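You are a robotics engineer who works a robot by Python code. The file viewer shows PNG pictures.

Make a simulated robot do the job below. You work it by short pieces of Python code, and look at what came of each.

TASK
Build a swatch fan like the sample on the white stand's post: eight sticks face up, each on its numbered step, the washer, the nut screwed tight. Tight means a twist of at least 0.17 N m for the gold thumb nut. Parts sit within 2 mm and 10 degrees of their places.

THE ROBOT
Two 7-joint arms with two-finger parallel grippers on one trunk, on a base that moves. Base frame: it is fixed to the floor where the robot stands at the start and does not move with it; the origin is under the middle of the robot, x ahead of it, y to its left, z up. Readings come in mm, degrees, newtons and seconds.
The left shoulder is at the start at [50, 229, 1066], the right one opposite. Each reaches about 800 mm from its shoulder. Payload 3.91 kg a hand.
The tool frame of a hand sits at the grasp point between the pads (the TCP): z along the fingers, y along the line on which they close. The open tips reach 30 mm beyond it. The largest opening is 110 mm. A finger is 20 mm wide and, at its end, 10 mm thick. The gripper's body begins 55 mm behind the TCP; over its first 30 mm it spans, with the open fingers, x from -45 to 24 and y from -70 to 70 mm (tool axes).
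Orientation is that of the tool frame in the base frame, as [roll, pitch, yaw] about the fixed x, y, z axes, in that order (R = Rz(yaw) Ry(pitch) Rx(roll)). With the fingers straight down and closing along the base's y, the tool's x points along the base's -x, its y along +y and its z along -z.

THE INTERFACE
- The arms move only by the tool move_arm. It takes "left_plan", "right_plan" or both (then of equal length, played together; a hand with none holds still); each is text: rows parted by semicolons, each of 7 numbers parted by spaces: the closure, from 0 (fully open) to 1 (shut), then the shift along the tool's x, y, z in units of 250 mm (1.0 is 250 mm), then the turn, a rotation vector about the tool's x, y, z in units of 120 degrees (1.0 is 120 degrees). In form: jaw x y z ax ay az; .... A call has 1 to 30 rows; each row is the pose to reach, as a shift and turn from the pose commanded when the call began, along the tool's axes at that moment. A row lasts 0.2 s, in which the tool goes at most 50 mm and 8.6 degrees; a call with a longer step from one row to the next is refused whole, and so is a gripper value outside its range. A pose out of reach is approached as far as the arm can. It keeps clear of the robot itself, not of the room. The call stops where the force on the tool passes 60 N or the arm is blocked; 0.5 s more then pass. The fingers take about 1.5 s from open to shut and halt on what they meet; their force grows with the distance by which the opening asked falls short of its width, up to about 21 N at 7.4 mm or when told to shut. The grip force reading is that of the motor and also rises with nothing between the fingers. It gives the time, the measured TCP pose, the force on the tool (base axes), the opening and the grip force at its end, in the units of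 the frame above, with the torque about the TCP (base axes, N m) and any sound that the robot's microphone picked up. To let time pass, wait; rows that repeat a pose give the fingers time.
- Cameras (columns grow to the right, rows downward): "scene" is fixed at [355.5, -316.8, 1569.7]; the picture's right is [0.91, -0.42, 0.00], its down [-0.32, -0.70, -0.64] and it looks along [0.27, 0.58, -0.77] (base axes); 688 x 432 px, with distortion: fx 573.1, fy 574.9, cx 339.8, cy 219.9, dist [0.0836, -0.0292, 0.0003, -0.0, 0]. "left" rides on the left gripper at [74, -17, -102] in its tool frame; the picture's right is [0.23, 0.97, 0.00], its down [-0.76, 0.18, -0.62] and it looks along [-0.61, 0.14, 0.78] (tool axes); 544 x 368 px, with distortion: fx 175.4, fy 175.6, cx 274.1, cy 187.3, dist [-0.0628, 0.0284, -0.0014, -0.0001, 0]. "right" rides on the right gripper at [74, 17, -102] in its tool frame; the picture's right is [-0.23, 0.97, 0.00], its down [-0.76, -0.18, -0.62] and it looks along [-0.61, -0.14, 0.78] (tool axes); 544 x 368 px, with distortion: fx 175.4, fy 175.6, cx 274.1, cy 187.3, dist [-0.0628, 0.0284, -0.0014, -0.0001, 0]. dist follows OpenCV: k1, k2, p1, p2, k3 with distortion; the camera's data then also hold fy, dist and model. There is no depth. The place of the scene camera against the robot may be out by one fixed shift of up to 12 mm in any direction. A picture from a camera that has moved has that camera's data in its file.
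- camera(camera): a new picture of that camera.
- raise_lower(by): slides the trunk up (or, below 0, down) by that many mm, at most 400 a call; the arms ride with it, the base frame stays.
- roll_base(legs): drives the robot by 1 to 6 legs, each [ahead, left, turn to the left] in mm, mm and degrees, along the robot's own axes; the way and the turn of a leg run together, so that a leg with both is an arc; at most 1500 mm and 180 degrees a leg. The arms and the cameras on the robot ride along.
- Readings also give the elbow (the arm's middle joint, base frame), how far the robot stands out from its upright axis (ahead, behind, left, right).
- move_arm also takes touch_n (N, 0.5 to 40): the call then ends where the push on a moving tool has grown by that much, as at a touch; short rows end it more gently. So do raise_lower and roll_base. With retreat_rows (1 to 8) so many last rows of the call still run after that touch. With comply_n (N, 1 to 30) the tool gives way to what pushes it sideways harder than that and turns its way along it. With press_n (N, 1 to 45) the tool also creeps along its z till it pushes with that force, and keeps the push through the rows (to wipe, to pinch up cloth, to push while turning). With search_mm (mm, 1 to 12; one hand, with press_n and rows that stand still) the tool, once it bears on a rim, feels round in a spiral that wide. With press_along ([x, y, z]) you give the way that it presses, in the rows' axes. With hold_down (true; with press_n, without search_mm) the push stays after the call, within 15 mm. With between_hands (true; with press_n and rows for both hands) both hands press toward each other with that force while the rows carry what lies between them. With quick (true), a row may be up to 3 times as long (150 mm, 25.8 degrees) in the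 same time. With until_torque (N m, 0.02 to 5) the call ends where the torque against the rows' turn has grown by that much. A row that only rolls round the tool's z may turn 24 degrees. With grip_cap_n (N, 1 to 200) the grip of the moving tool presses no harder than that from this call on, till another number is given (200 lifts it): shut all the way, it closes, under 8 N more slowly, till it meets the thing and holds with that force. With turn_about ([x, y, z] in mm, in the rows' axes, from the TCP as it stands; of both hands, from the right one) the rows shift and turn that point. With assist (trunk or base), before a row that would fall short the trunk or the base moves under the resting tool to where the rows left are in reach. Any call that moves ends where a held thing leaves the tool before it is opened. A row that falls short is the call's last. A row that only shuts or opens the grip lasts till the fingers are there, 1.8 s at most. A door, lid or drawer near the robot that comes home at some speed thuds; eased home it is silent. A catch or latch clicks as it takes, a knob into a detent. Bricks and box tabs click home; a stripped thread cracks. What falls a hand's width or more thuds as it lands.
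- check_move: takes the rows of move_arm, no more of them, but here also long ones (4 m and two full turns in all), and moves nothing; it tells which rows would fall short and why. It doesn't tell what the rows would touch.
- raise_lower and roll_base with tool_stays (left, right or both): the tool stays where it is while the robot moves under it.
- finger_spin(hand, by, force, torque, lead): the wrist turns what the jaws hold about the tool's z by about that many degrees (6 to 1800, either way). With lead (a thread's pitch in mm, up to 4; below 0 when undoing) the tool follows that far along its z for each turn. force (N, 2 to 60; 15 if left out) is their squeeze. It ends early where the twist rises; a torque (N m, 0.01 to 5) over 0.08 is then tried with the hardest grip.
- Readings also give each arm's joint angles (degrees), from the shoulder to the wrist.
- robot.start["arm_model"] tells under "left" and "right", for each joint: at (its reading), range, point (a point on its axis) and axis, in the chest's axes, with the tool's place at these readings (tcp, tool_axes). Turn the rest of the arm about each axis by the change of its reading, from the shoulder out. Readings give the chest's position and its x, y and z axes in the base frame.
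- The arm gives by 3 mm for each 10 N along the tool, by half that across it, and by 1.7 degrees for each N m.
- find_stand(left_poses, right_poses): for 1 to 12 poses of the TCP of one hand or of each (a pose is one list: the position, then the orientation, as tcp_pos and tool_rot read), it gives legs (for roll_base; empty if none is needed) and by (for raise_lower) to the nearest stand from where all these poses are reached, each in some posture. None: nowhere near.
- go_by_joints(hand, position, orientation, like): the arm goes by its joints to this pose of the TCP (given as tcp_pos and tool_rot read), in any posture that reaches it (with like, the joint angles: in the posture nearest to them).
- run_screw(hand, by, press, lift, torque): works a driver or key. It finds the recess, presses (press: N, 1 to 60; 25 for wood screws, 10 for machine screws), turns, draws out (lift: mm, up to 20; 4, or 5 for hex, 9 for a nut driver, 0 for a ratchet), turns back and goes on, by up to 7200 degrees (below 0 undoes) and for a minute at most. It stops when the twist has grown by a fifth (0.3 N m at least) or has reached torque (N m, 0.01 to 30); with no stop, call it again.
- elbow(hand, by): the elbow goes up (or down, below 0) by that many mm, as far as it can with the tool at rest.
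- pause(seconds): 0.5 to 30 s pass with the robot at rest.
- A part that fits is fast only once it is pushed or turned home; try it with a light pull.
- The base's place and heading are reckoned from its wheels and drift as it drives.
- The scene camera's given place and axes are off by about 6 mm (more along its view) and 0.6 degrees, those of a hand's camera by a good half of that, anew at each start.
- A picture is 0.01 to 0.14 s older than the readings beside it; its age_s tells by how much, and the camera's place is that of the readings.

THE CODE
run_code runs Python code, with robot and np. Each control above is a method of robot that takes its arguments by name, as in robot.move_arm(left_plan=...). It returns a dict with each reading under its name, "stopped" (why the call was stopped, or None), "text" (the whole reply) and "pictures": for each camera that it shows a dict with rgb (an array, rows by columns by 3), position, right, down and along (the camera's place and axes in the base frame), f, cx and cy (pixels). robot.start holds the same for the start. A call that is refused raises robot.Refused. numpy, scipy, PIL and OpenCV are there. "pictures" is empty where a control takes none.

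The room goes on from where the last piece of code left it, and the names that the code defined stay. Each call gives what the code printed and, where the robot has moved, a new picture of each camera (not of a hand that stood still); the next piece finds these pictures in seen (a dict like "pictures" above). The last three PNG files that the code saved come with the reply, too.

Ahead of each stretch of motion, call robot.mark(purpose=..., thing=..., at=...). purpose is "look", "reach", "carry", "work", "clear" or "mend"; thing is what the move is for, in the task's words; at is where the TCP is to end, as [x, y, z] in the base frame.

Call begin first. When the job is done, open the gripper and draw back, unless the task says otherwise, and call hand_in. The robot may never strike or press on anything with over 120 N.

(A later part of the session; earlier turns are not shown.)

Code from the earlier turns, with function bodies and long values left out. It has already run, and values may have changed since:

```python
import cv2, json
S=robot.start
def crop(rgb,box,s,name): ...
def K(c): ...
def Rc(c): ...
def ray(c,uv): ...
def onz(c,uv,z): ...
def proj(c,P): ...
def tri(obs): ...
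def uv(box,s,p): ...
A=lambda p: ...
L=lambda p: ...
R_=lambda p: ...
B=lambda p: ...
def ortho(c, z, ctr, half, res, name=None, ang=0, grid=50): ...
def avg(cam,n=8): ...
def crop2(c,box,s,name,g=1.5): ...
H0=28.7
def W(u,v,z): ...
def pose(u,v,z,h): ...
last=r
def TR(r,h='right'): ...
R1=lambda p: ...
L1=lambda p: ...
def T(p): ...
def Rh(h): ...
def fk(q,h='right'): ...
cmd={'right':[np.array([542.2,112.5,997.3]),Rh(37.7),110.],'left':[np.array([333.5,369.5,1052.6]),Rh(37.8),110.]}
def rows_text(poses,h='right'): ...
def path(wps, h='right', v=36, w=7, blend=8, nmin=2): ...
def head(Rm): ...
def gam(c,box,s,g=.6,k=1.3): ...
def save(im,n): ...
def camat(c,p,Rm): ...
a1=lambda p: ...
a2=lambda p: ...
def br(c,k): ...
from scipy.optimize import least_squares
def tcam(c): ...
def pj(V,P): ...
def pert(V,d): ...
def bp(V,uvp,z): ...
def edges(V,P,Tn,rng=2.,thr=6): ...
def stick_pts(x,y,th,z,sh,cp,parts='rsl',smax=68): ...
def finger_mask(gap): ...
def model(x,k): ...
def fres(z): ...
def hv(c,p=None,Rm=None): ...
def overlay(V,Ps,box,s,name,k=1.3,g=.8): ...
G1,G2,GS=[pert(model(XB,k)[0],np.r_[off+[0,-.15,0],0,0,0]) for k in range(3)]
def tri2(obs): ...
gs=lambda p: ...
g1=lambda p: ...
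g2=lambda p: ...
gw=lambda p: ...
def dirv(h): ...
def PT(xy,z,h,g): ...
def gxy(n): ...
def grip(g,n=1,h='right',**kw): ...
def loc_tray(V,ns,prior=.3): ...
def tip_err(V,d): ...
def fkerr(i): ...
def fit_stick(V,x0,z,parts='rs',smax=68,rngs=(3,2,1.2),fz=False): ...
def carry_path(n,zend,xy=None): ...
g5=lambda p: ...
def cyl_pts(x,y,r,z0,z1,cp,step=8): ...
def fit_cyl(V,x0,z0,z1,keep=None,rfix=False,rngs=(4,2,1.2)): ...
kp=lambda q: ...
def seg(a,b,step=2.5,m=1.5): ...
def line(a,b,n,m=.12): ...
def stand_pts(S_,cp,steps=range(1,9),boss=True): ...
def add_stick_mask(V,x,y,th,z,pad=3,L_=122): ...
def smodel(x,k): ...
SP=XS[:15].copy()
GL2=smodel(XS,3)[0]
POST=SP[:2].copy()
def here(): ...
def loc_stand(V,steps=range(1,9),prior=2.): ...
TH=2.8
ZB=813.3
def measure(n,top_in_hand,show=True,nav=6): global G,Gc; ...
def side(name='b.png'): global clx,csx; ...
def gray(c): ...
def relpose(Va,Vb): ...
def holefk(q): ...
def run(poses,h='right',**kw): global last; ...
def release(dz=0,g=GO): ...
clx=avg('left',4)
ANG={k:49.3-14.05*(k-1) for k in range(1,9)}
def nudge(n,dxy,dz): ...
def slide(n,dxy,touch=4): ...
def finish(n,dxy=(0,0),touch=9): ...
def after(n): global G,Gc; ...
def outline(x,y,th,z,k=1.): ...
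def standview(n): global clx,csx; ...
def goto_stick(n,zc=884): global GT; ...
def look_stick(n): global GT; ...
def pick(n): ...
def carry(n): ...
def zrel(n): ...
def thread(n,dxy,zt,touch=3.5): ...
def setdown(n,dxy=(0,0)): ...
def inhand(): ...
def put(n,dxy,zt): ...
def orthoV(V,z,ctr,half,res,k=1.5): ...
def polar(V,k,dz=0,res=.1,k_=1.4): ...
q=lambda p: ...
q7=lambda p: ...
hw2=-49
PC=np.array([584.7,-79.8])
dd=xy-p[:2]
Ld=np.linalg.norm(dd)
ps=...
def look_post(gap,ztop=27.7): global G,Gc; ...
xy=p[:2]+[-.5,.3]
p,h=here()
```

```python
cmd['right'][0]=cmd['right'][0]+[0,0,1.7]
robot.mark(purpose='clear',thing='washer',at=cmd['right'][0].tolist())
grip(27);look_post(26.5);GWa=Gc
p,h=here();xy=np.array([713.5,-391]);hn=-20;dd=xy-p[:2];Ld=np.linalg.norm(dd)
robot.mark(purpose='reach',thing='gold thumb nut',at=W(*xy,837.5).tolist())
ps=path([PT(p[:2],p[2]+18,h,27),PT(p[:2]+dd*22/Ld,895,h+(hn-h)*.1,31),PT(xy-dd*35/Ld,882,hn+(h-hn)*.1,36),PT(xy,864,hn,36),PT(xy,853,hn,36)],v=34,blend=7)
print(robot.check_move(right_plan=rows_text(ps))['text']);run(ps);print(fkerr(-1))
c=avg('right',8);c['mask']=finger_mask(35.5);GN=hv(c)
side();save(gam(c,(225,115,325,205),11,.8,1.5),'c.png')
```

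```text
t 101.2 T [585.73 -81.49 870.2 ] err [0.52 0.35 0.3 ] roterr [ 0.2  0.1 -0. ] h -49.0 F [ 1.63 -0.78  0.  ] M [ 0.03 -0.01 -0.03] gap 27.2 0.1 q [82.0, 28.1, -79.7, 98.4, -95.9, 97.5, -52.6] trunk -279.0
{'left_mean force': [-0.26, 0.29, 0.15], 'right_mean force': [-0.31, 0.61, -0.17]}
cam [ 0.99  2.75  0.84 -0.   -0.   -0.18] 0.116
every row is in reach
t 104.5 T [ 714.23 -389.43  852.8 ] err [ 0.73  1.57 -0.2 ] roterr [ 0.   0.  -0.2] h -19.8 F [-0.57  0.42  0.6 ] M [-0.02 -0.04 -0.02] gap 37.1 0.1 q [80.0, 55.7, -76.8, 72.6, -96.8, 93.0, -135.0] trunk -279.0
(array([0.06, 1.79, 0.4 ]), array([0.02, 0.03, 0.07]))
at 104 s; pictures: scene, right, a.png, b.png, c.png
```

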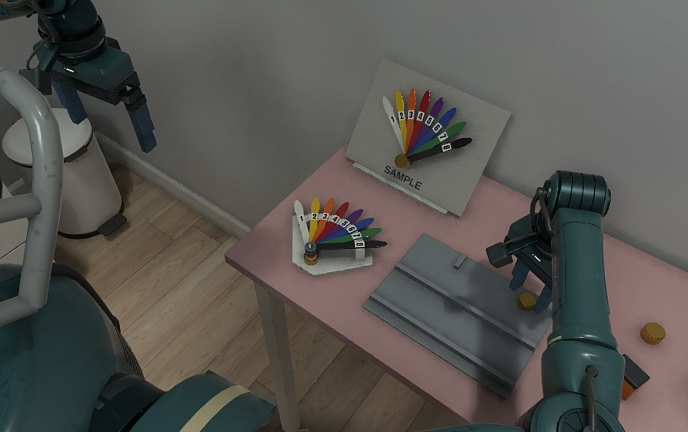

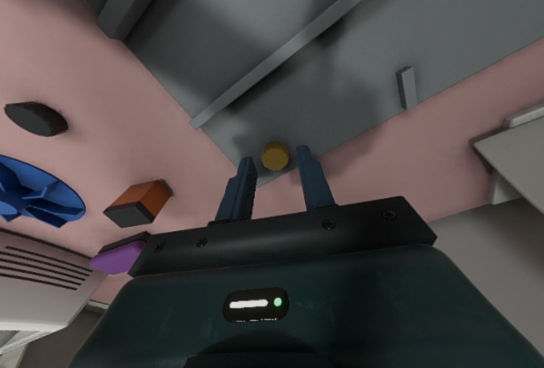

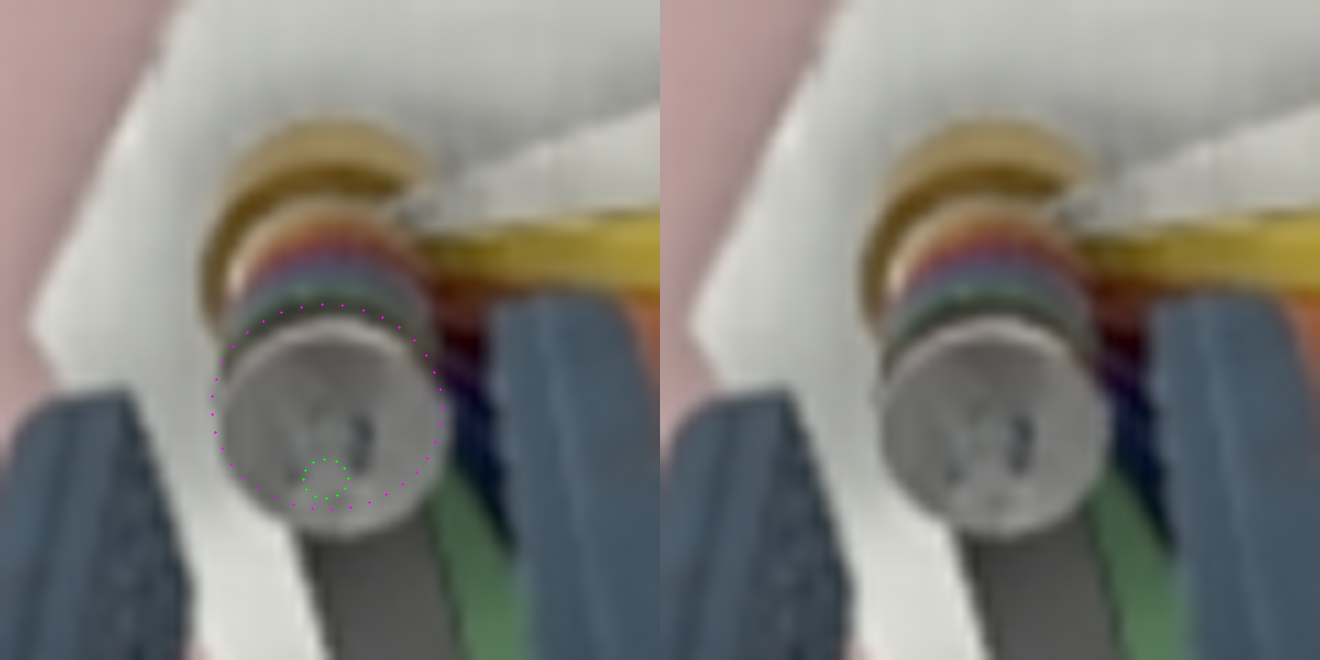

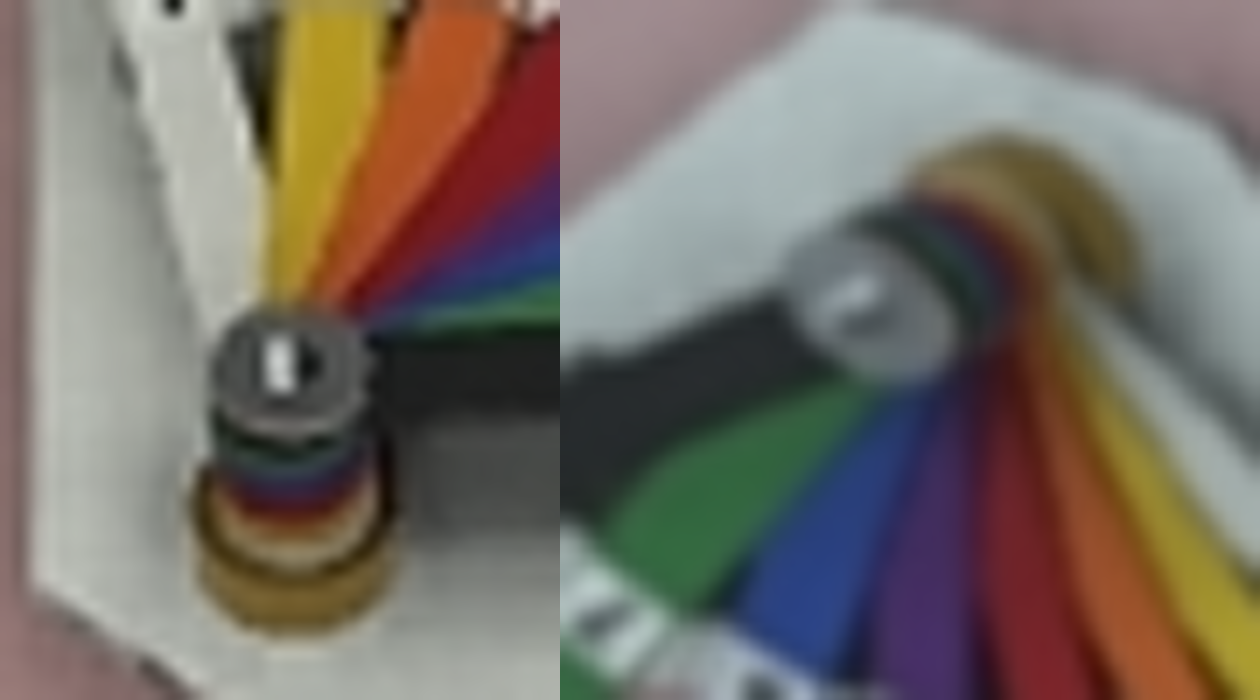

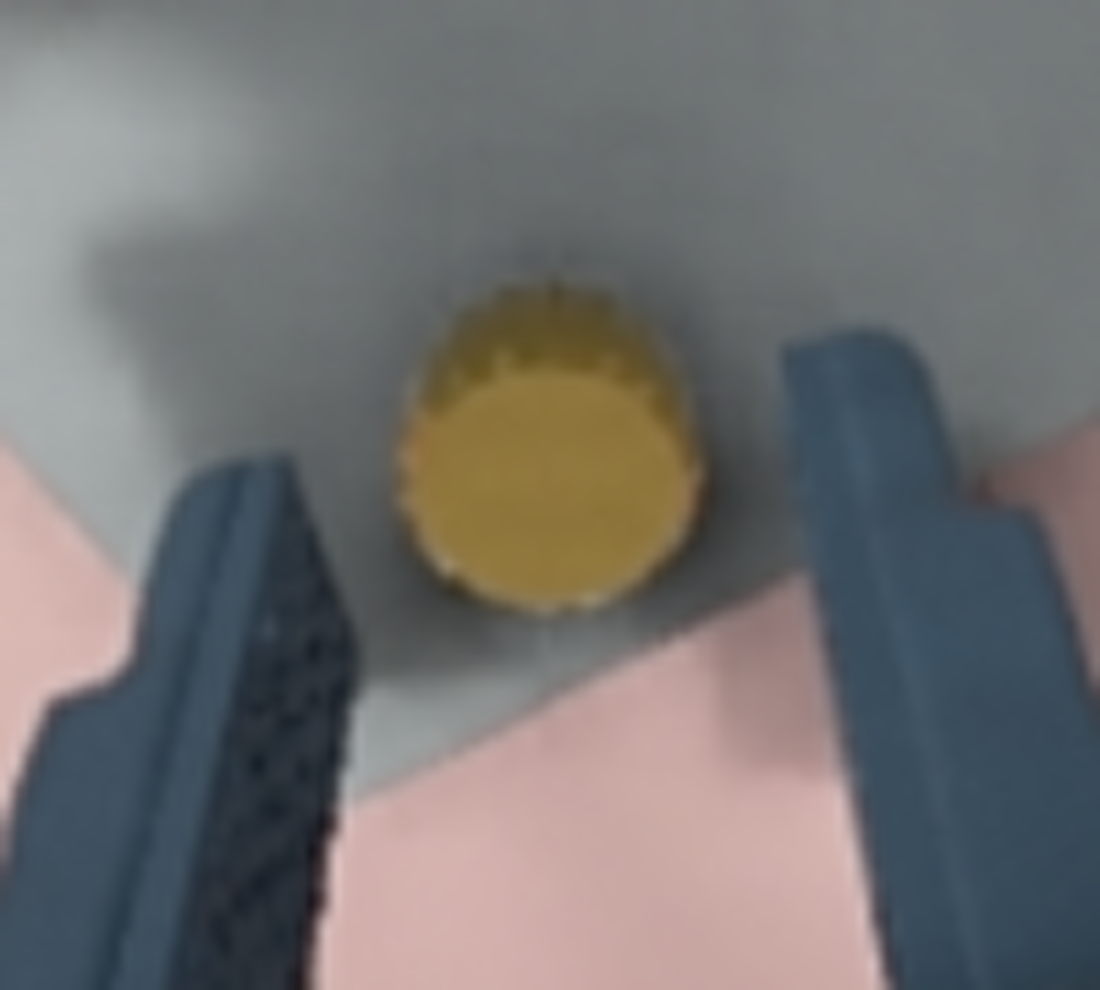

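```python
def fit_nut(V,x0,z0,hfix=None,rfix=None):
    x=np.array(x0,float)
    def pts(x):
        P,Tn=cyl_pts(x[0],x[1],x[2],z0,z0+x[3],V['p']);P2,T2=cyl_pts(x[0],x[1],x[2],z0+x[3],z0+x[3],V['p']);return np.vstack([P,P2]),np.vstack([Tn,T2])
    for rng in(3,2,1.5):
        e,nn,w=edges(V,*pts(x),rng=rng)
        s_=least_squares(lambda x:np.r_[((pj(V,pts(x)[0])-e)*nn).sum(1)*w,0 if hfix is None else 30*(x[3]-hfix),0 if rfix is None else 30*(x[2]-rfix)],x,loss='soft_l1',f_scale=.2);x=s_.x
    return x,np.median(np.abs(s_.fun[s_.fun!=0]))
print(fit_nut(GN,[713.5,-391,12,15],804.3),fit_nut(GS,[715,-390,12,15],802.5),here())
print('washer',fit_cyl(GWa,[*POST,9],838.3,838.3),POST)
```

```text
(array([ 713.72, -391.73,   11.14,   15.34]), np.float64(0.1931572253446299)) (array([ 715.95, -389.4 ,   11.87,   13.8 ]), np.float64(0.2034714283514995)) (array([ 713.5, -391. ,  853. ]), np.float64(-20.000000000000014))
washer (array([585.46, -78.65,   9.44]), 0.197, 44) [584.87 -78.45]
at 104 s; pictures: none, as the robot has not moved
```

```python
xy=np.array([713.9,-391.2])
run([PT(xy,z,hn,g) for z,g in((849,34),(843.5,32),(839.5,30),(837.8,30))]);print(fkerr(-1))
c=avg('right',8);c['mask']=finger_mask(30);GN2=hv(c);x,e=fit_nut(GN2,[713.8,-391.3,11.2,15.3],804.3);p,h=here();print(x,e,'tool x,y',(p[:2]-x[:2])@dirv(h),(x[:2]-p[:2])@dirv(h+90))
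save(gam(c,(225,115,325,205),11,.8,1.5),'c.png')
```

```text
t 105.7 T [ 714.67 -389.67  836.9 ] err [ 0.77  1.53 -0.9 ] roterr [ 0.  0. -0.] h -20.0 F [ 0.3  -0.28  0.  ] M [-0.03  0.03  0.  ] gap 29.1 0.1 q [78.2, 55.8, -77.2, 72.4, -97.2, 90.9, -135.2] trunk -279.0
(array([-0.99,  0.12, -1.68]), array([-0.03,  0.05, -0.  ]))
[ 715.31 -391.31   11.14   15.72] 0.18325270161169877 tool x,y -1.359460540369814 0.37330316442674283
at 106 s; pictures: scene, right, c.png
```

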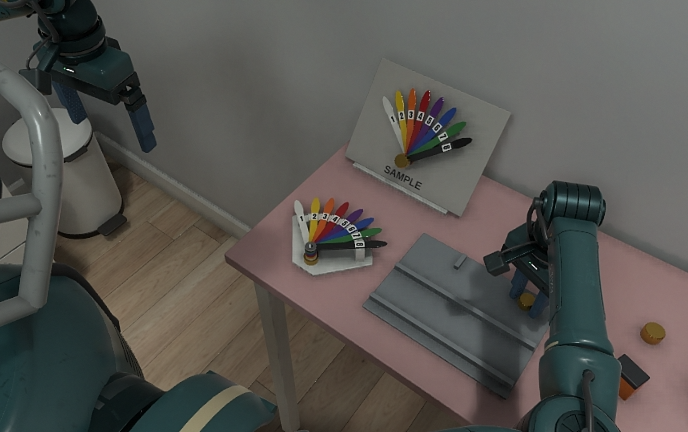

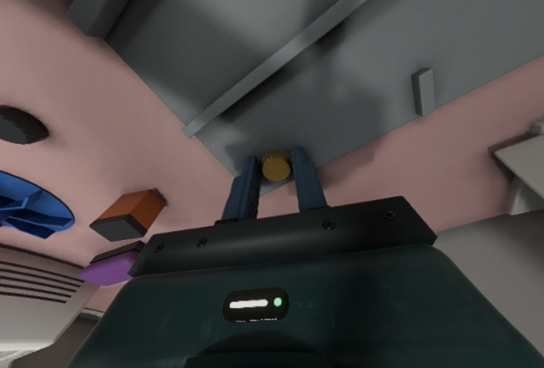

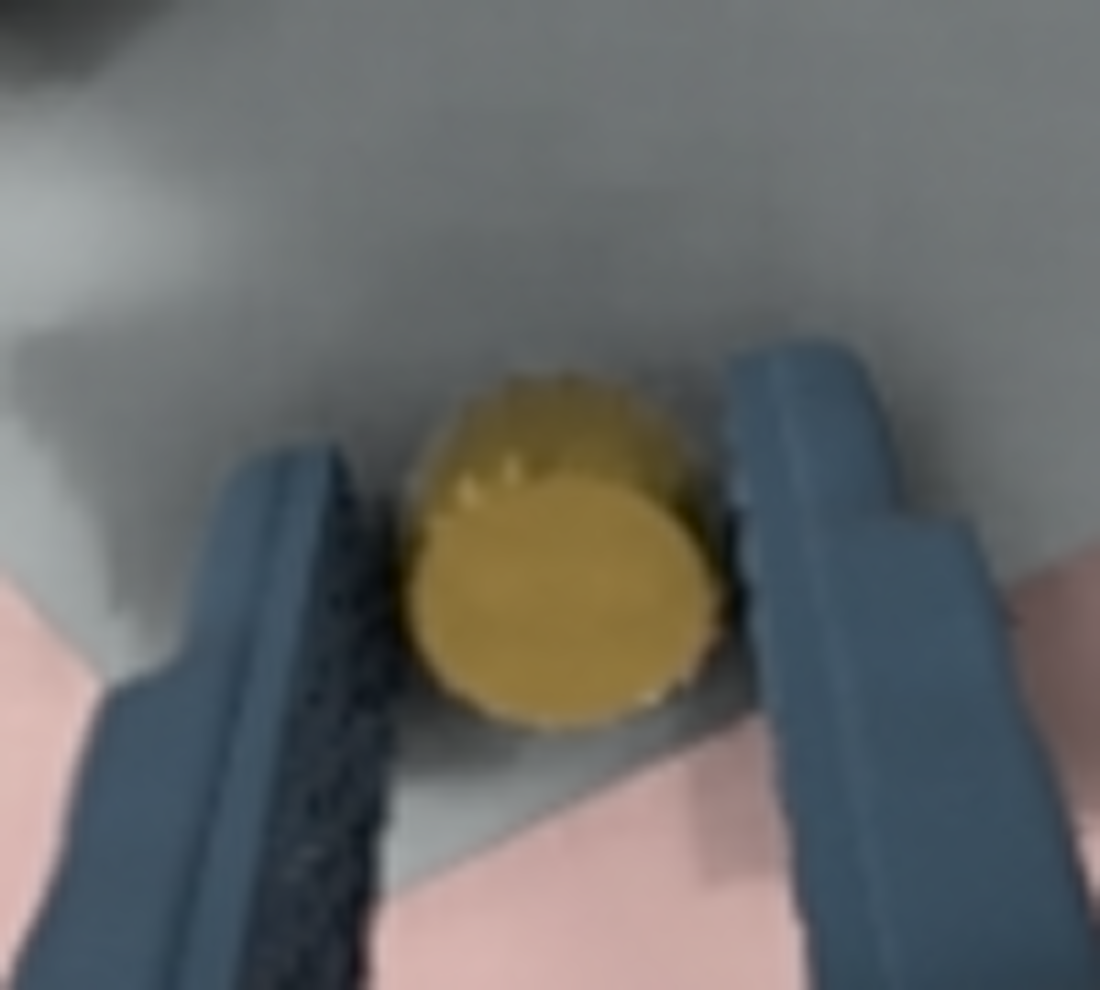

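```python
grip(0);gapn=last['right_finger_gap']
c=avg('right',8);c['mask']=finger_mask(gapn);GN3=hv(c);p,h=here();x,e=fit_nut(GN3,[714.5,-391.3,11.2,15.3],p[2]-32.6);print(x,e,'tool x,y',(p[:2]-x[:2])@dirv(h),(x[:2]-p[:2])@dirv(h+90))
assert 18<gapn<25
hs=42;xy=np.array([583.6,-79.3]);dd=xy-p[:2];Ld=np.linalg.norm(dd)
robot.mark(purpose='carry',thing='gold thumb nut',at=W(*xy,879).tolist())
ps=path([PT(p[:2],p[2]+22,h,0),PT(p[:2]+dd*60/Ld,893,h+(hs-h)*.18,0),PT(xy-dd*16/Ld,902,hs+(h-hs)*.04,0),PT(xy,895,hs,0),PT(xy,887,hs,0)],v=32,blend=6)+[PT(xy,885,hs,0)]
print(robot.check_move(right_plan=rows_text(ps))['text']);run(ps);print(fkerr(-1))
def look_nut(zb=32.6):
    global G,Gc
    gap=last['right_finger_gap'];c=avg('right',8);m0=finger_mask(gap);c['mask']=m0.copy();G=hv(c);p,h=here()
    cv2.circle(c['mask'],(275,165),21,1,-1)
    for k in range(1,9): add_stick_mask(G,*POST,ANG[k],ZB+TH*k,pad=7)
    d,e=loc_stand(pert(G,np.array([.5,1,.5,0,0,0])));d[:3]+=[.5,1,.5];Gc=pert(G,d);c['mask']=m0
    x,e2=fit_nut(G,[*p[:2],11.1,15.4],p[2]-zb);pt=G['p']+(np.r_[POST,846.5]-Gc['p'])*.98
    print('cam',d,e,'nut',x,'post',pt,'nut-post',x[:2]-pt[:2],'nut-tcp',x[:2]-p[:2])
    a=overlay(Gc,[stand_pts(SP,Gc['p'])[0]],(235,115,315,195),8,None,1.4,.8)
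    save(np.hstack([a,gam(c,(235,115,315,195),8,.7,1.5)]),'a.png');side()
look_nut()
```

```text
t 106.3 T [ 714.72 -389.59  836.9 ] err [ 0.82  1.61 -0.9 ] roterr [ 0.  0. -0.] h -20.0 F [ 0.22 -0.23  0.1 ] M [-0.04 -0.01  0.01] gap 23.9 21.0 q [78.2, 55.8, -77.2, 72.4, -97.2, 90.9, -135.2] trunk -279.0
{'left_mean force': [-0.2, 0.04, 0.01], 'right_mean force': [-0.14, 0.36, 0.12]}
[ 714.73 -391.12   10.98   15.65] 0.10534796552813007 tool x,y -0.7522635762170886 0.3612004197232435
every row is in reach
t 109.9 T [583.67 -79.   884.6 ] err [ 0.07  0.3  -0.4 ] roterr [ 0.  -0.2  0.2] h 41.8 F [-0.67  0.02  0.3 ] M [0.   0.   0.05] gap 23.9 21.4 q [84.0, 27.9, -79.7, 99.0, -94.3, 98.0, -142.6] trunk -279.0
(array([-0.59,  0.48, -0.9 ]), array([ 0.15, -0.22, -0.11]))
cam [ 0.09  0.95  0.28  0.    0.   -0.1 ] 0.11 nut [583.77 -78.99  10.89  15.97] post [583.42 -80.13 849.04] nut-post [0.35 1.14] nut-tcp [0.17 0.31]
at 110 s; pictures: scene, right, a.png, b.png
```

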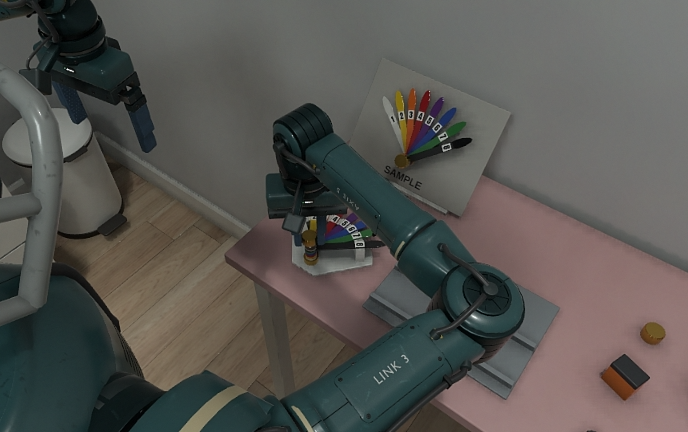

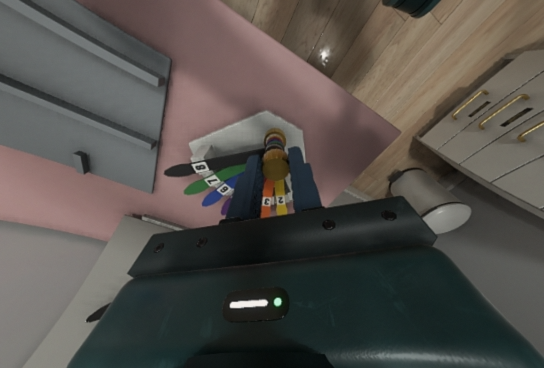

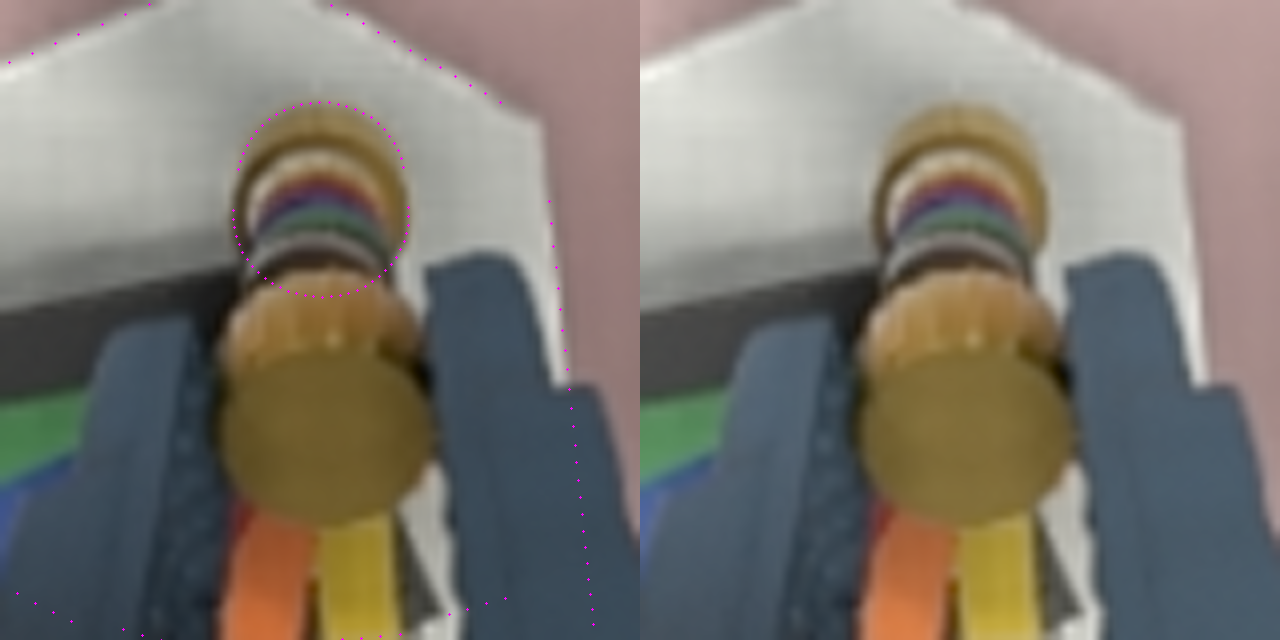

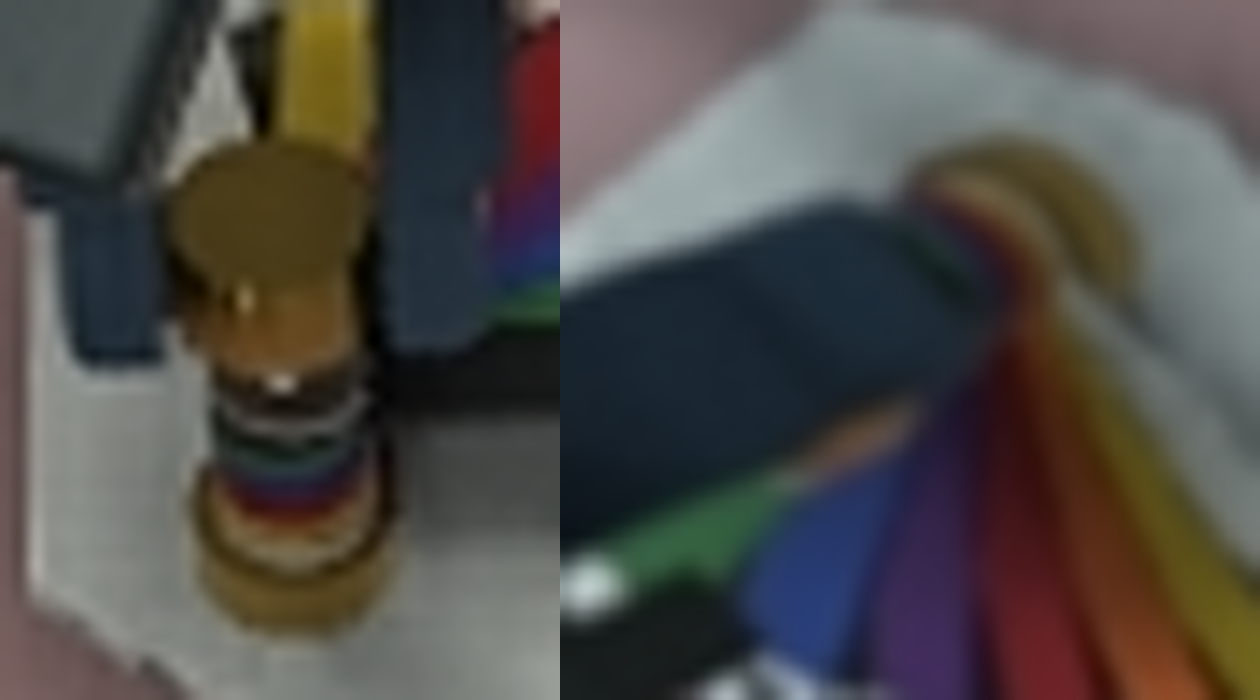

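```python
p,h=here();xy=p[:2]+[-.05,-.8]
r=run([PT(xy,z,h,0) for z in(883.8,882.2,880.8,879.6,878.4,877.2,876,874.8,873.6)],touch_n=4);print(fkerr(-1));look_nut()
```

```text
STOPPED stopped in row 7 (right hand): the force on the tool changed by as much as was asked; the commanded pose now lies on the row's line, as far along as the tool got
t 111.8 T [582.68 -80.39 877.3 ] err [-0.87 -0.29  0.  ] roterr [ 0.  -0.1  0.2] h 41.8 F [-2.79 -1.55  0.8 ] M [ 0.01  0.08 -0.02] gap 23.9 21.1 q [83.3, 28.2, -80.2, 99.1, -94.8, 97.4, -142.8] trunk -280.0
(array([-0.76, -0.47,  0.11]), array([ 0.04,  0.01, -0.13]))
cam [-0.5   0.44  0.72  0.    0.   -0.08] 0.122 nut [583.82 -79.82  10.93  15.96] post [583.99 -79.64 848.46] nut-post [-0.17 -0.18] nut-tcp [0.27 0.28]
at 112 s; pictures: scene, right, a.png, b.png
```

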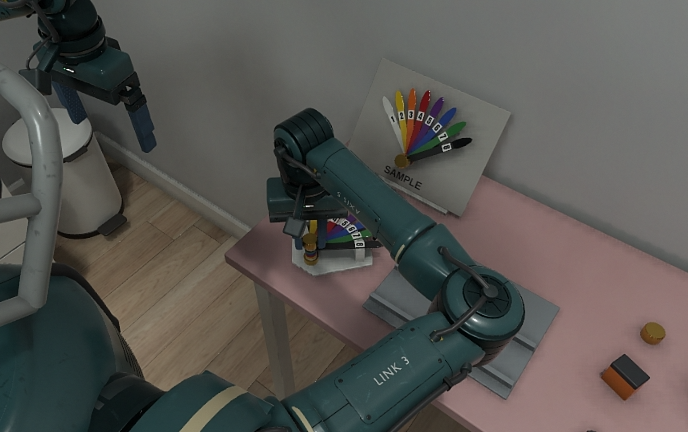

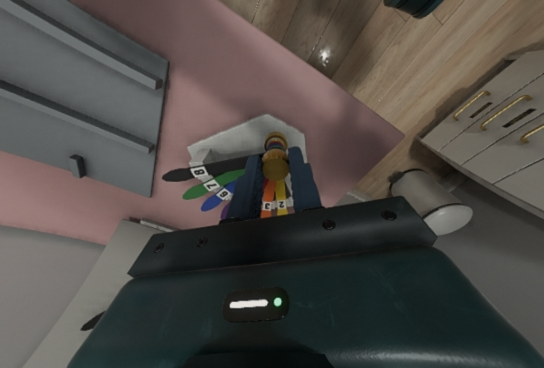

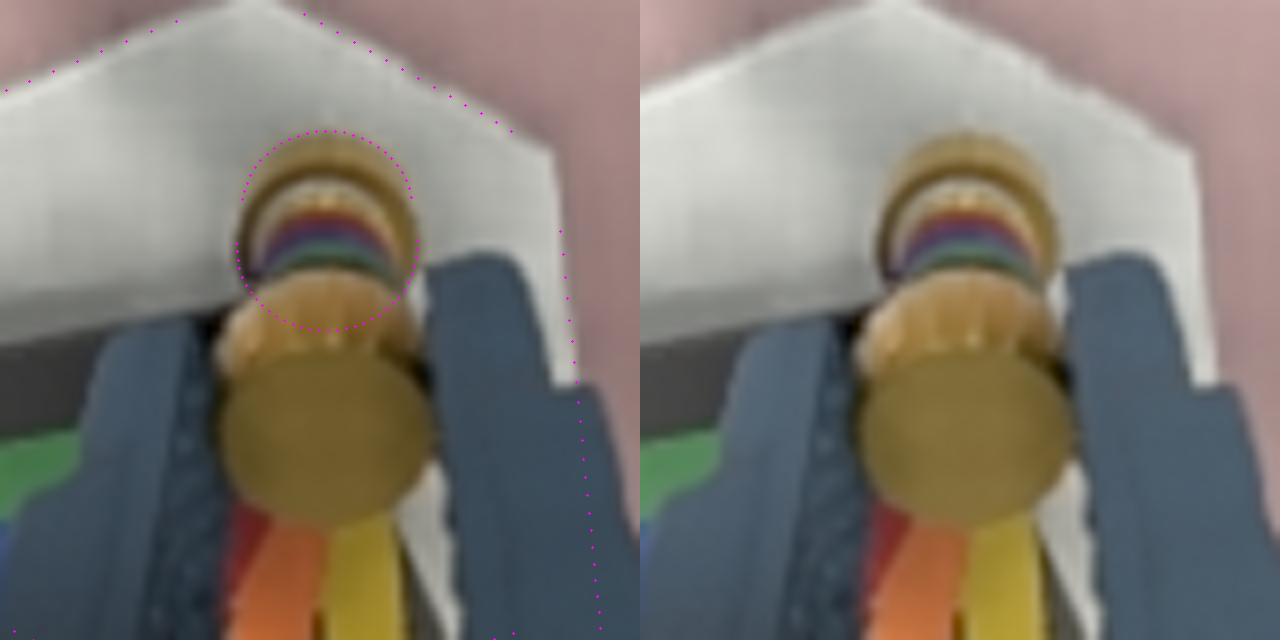

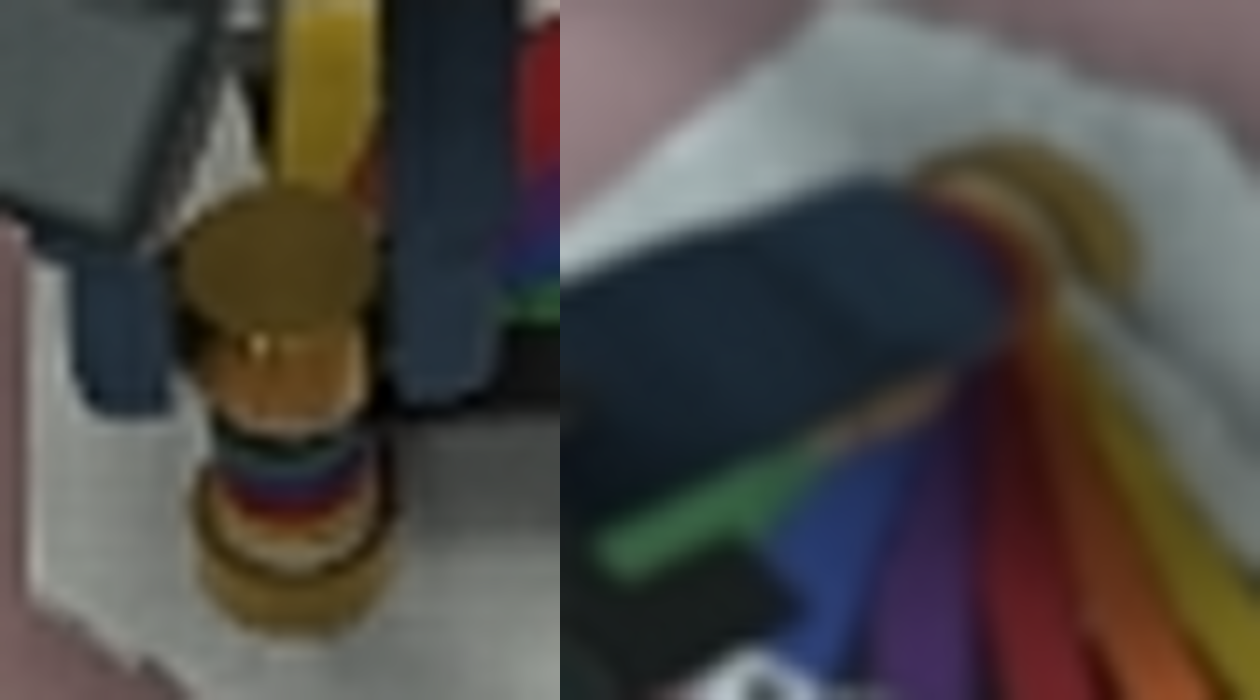

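```python
def roll_rows(angs,gap,dxy=(0,0),dz=None):
    R0=cmd['right'][1];d=R0.T@W(dxy[0],dxy[1],0)/250;gs_=np.broadcast_to(gap,len(angs));dz=np.zeros(len(angs)) if dz is None else dz
    return '; '.join('%.5f %.6f %.6f %.6f 0 0 %.6f'%(1-g/110,d[0],d[1],z/250,a/120) for a,g,z in zip(angs,gs_,dz))
def brief(r):
    p,Rm=TR(r);print(r['stopped'],'| t',r['t'],'T',T(p),'h %.1f'%(head(Rm)-H0),'F',T(r['right_wrist_force']),'M',T(r['right_torque']),'gap',r['right_finger_gap'],r['right_grip_force'],'q',r['right_joint angles'],{k:v for k,v in r.items() if k not in S and k!='pictures'})
def roll(angs,gap,dxy=(0,0),**kw):
    global last
    last=r=robot.move_arm(right_plan=roll_rows(angs,gap,dxy),**kw);brief(r);p,h=here();pm,Rm=TR(r)
    cmd['right']=list(PT(p[:2]+dxy,pm[2] if 'press_n' in kw else p[2],h-angs[-1] if r['stopped'] is None else head(Rm)-H0,np.atleast_1d(gap)[-1]));return r
angs=[0,6,20]+list(np.arange(40,261,20))+[270]
print(robot.check_move(right_plan=roll_rows(angs,0,(-.4,-.2)))['text'])
robot.mark(purpose='work',thing='gold thumb nut',at=W(*here()[0][:2],874).tolist())
r=roll(angs,0,(-.4,-.2),press_n=4,until_torque=.15);look_nut()
```

```text
every row is in reach
None | t 115.5 T [585.36 -80.49 876.6 ] h 132.1 F [1.01 0.81 3.4 ] M [-0.1   0.01  0.01] gap 23.9 20.9 q [75.1, 26.3, -69.8, 98.9, -101.7, 104.9, 125.7] {"right joints allow a turn about the tool's z of": [50.0, -290.0]}
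cam [ -4.3    7.28 -20.96   0.    -0.     0.52] 0.112 nut [582.78 -80.61  10.74  16.8 ] post [589.79 -86.97 869.69] nut-post [-7.01  6.35] nut-tcp [-0.37 -0.31]
at 115 s; pictures: scene, right, a.png, b.png
```

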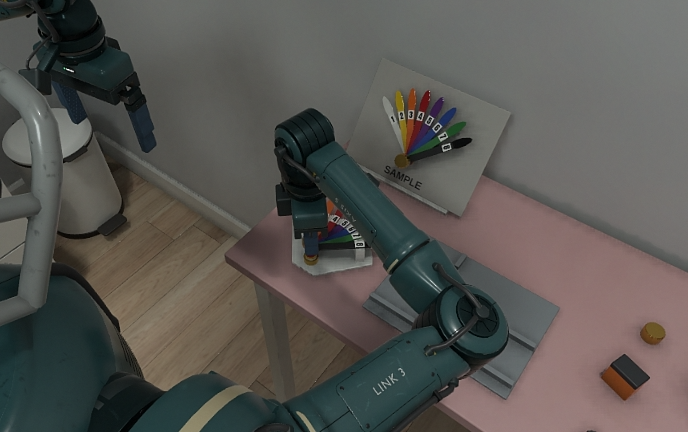

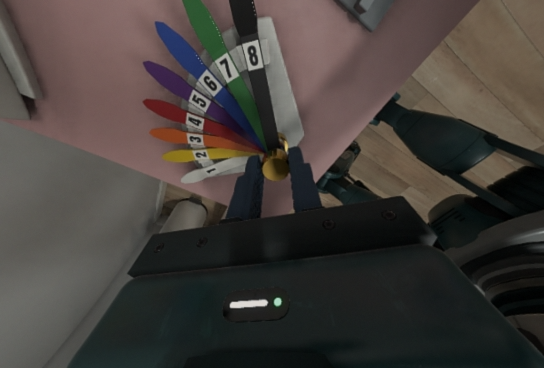

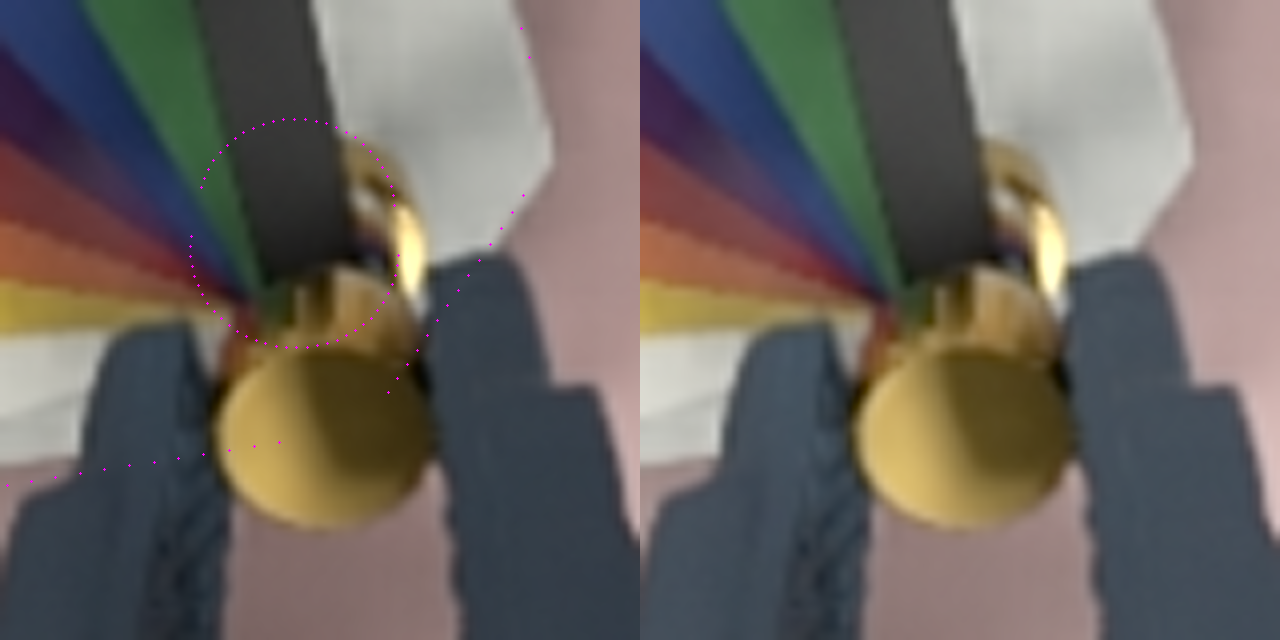

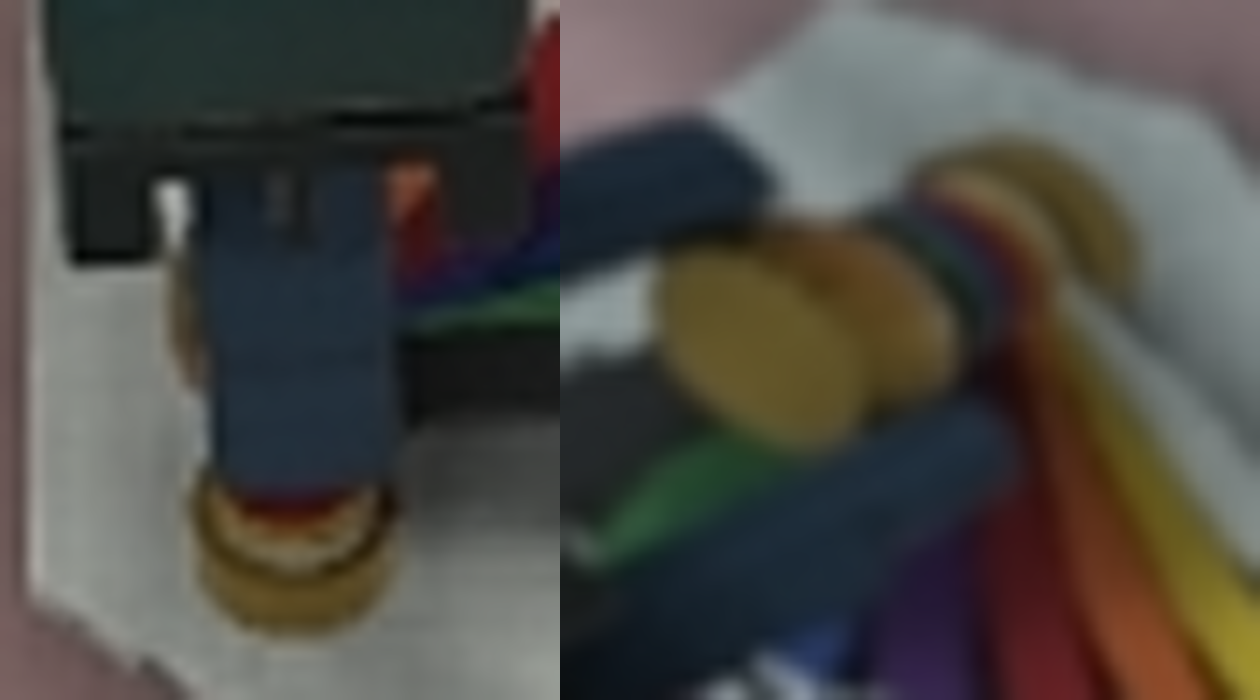

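```python
r=last=robot.finger_spin(hand='right',by=1800,force=15,lead=0.8);brief(r)
p,Rm=TR(r);cmd['right']=[W(583.5,-80,p[2]),Rh(head(Rm)),r['right_finger_gap']]
side();standview(8)
```

```text
it turns too hard, or the strokes slip, at about 0.31 N m | t 170.6 T [583.49 -80.15 873.2 ] h -53.2 F [-0.1 -0.4 -0.5] M [0.01 0.   0.02] gap 38.0 0.0 q [81.8, 27.9, -79.0, 98.7, -95.9, 98.0, -48.0] {'left_mean force': [-0.13, 0.2, 0.07], 'right_mean force': [0.32, -0.06, -0.13], 'fingers rolled': 1192.0, 'strokes': 10}
at 171 s; pictures: scene, right, b.png, c.png
```

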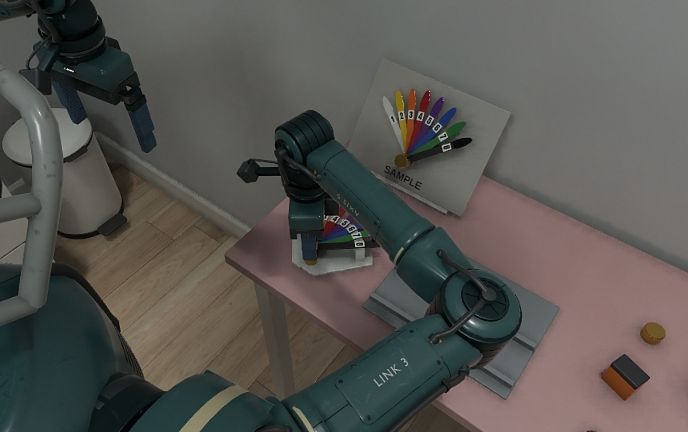

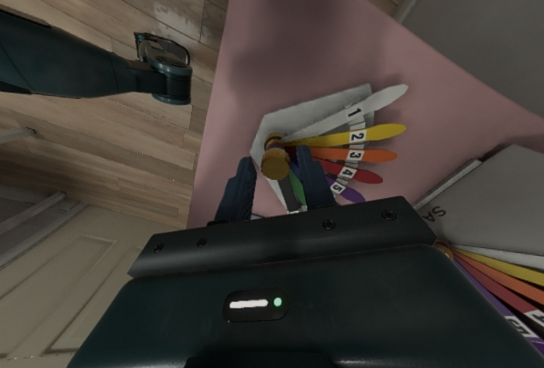

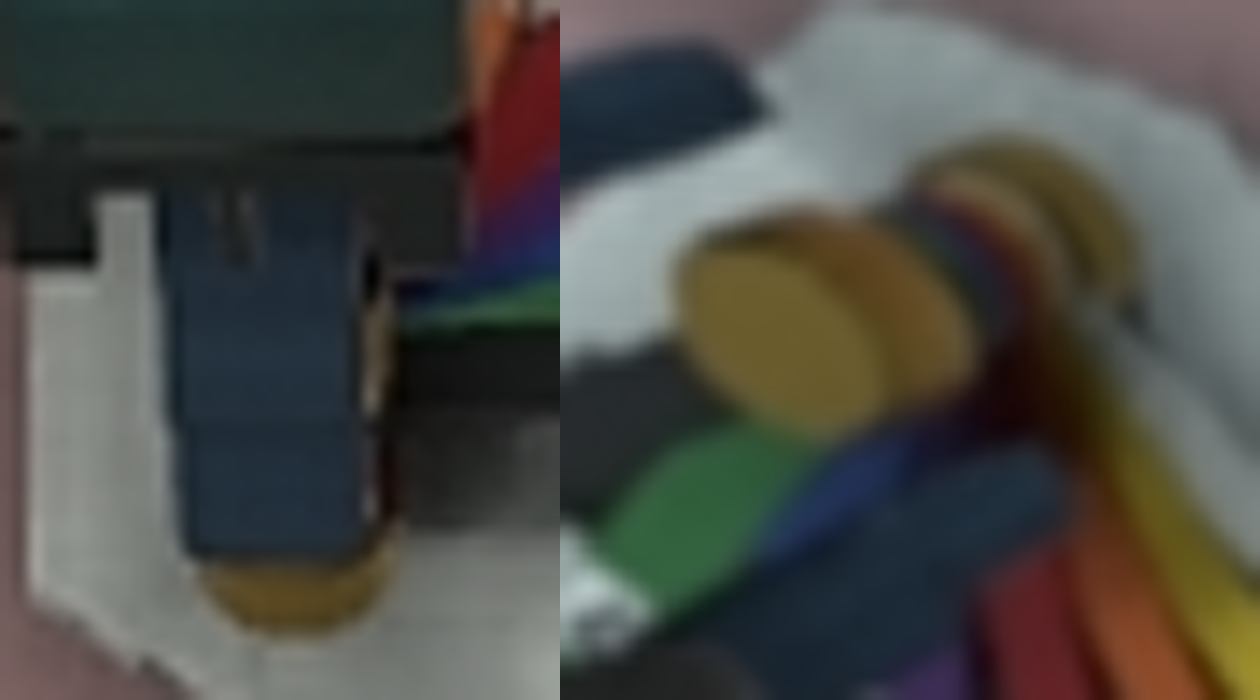

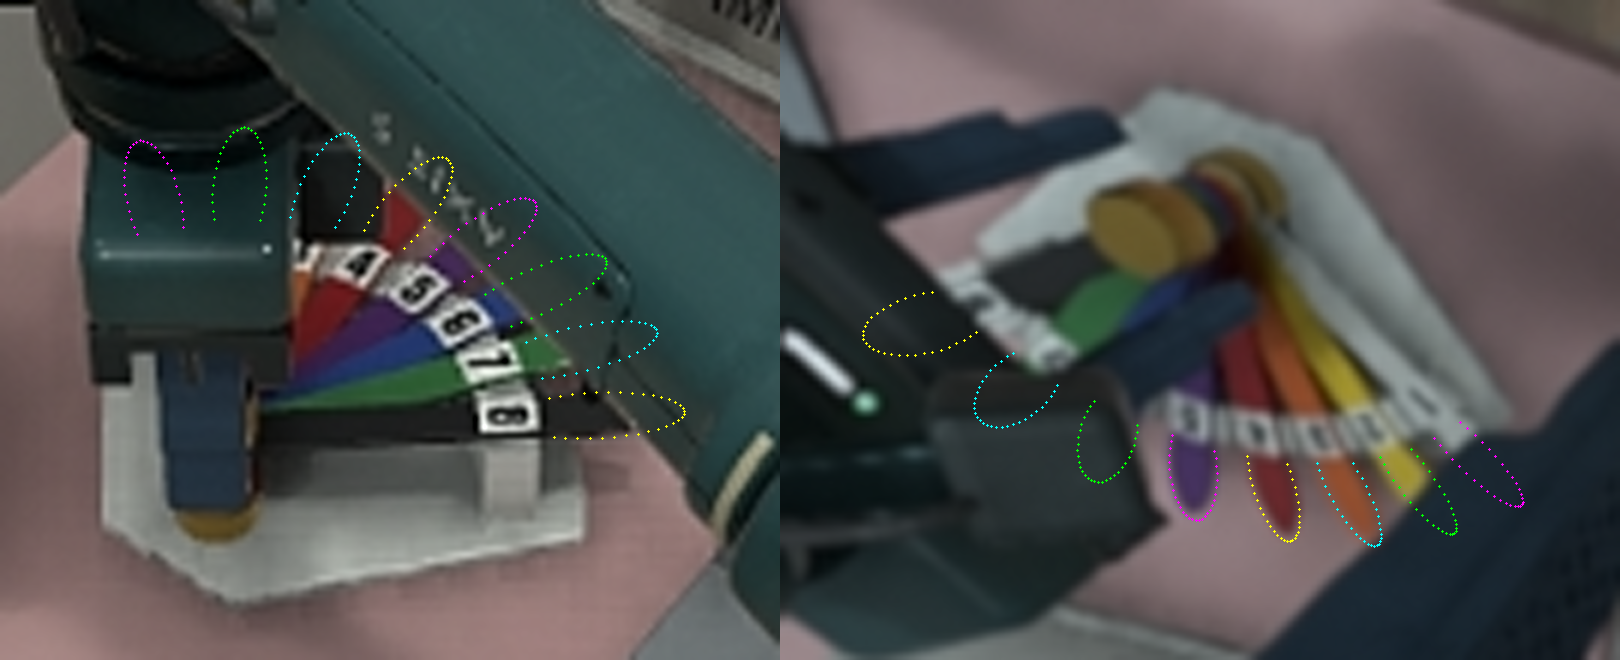

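```python
print(r['text'])
look_nut(32.4)
x,e=fit_nut(Gc,[*POST,11.2,16],838.4,hfix=16);print('nut axis if seated (stand frame)',x[:2]-POST,x[2:],e)
GL3=pert(dict(GL2,c=clx),np.array([0,0,-6,0,0,0]));d,e=loc_stand(GL3,steps=[],prior=8);GL3=pert(GL3,d);print(d,e)
print('nut top',tri2([(GL3,uv((98,95),14,(220,342))),(Gc,pj(Gc,[*x[:2],838.4+16])[0])]))
print('washer top',tri2([(GL3,uv((98,95),14,(310,303))),(GWa,pj(GWa,[585.46,-78.65,838.3])[0])]))
```

```text
t: 170.6
left_tcp_pos: [333.7, 369.8, 1052.3]
left_tool_rot: [-180.0, 0.1, -142.2]
left_wrist_force: [0.2, 0.1, 1.1]
left_mean force: [-0.13, 0.2, 0.07]
left_torque: [-0.03, 0.01, -0.02]
left_finger_gap: 110.3
left_grip_force: 0.0
left_joint angles: [107.7, 45.0, -76.0, 110.8, -67.8, 109.5, -108.7]
left_elbow: [88.1, 508.1, 1134.4]
right_tcp_pos: [550.3, 209.9, 873.2]
right_tool_rot: [-180.0, -0.3, 155.5]
right_wrist_force: [0.1, -0.4, -0.5]
right_mean force: [0.32, -0.06, -0.13]
right_torque: [0.01, 0.01, 0.02]
right_finger_gap: 38.0
right_grip_force: 0.0
right_joint angles: [81.8, 27.9, -79.0, 98.7, -95.9, 98.0, -48.0]
right_elbow: [620.8, -80.2, 1023.4]
trunk travel left (down, up): [-280.0, 223.0]
robot x, y, heading: [140.1, 2.8, 37.7]
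stands out: [513.0, 295.0, 499.0, 419.0]
chest position: [141.1, 1.5, 1059.4]
chest axes: [[0.7912, 0.6116, 0.0], [-0.6116, 0.7912, 0.0], [0.0, 0.0, 1.0]]
fingers rolled: 1192.0
strokes: 10
stopped: it turns too hard, or the strokes slip, at about 0.31 N m
cam [ 0.97  2.89  0.28 -0.   -0.   -0.17] 0.092 nut [583.47 -79.94  11.49  14.27] post [583.29 -79.9  848.8 ] nut-post [ 0.18 -0.04] nut-tcp [-0.03  0.06]
nut axis if seated (stand frame) [-0.19  0.39] [11.35 16.  ] 0.2173483741641304
[ 4.35 -2.66 -0.22  0.    0.   -0.32] 0.175
nut top (array([585.1 , -78.96, 852.79]), array([0.05, 0.05]))
washer top (array([586.08, -79.96, 835.8 ]), array([0.06, 0.06]))
at 171 s; pictures: a.png, b.png
```

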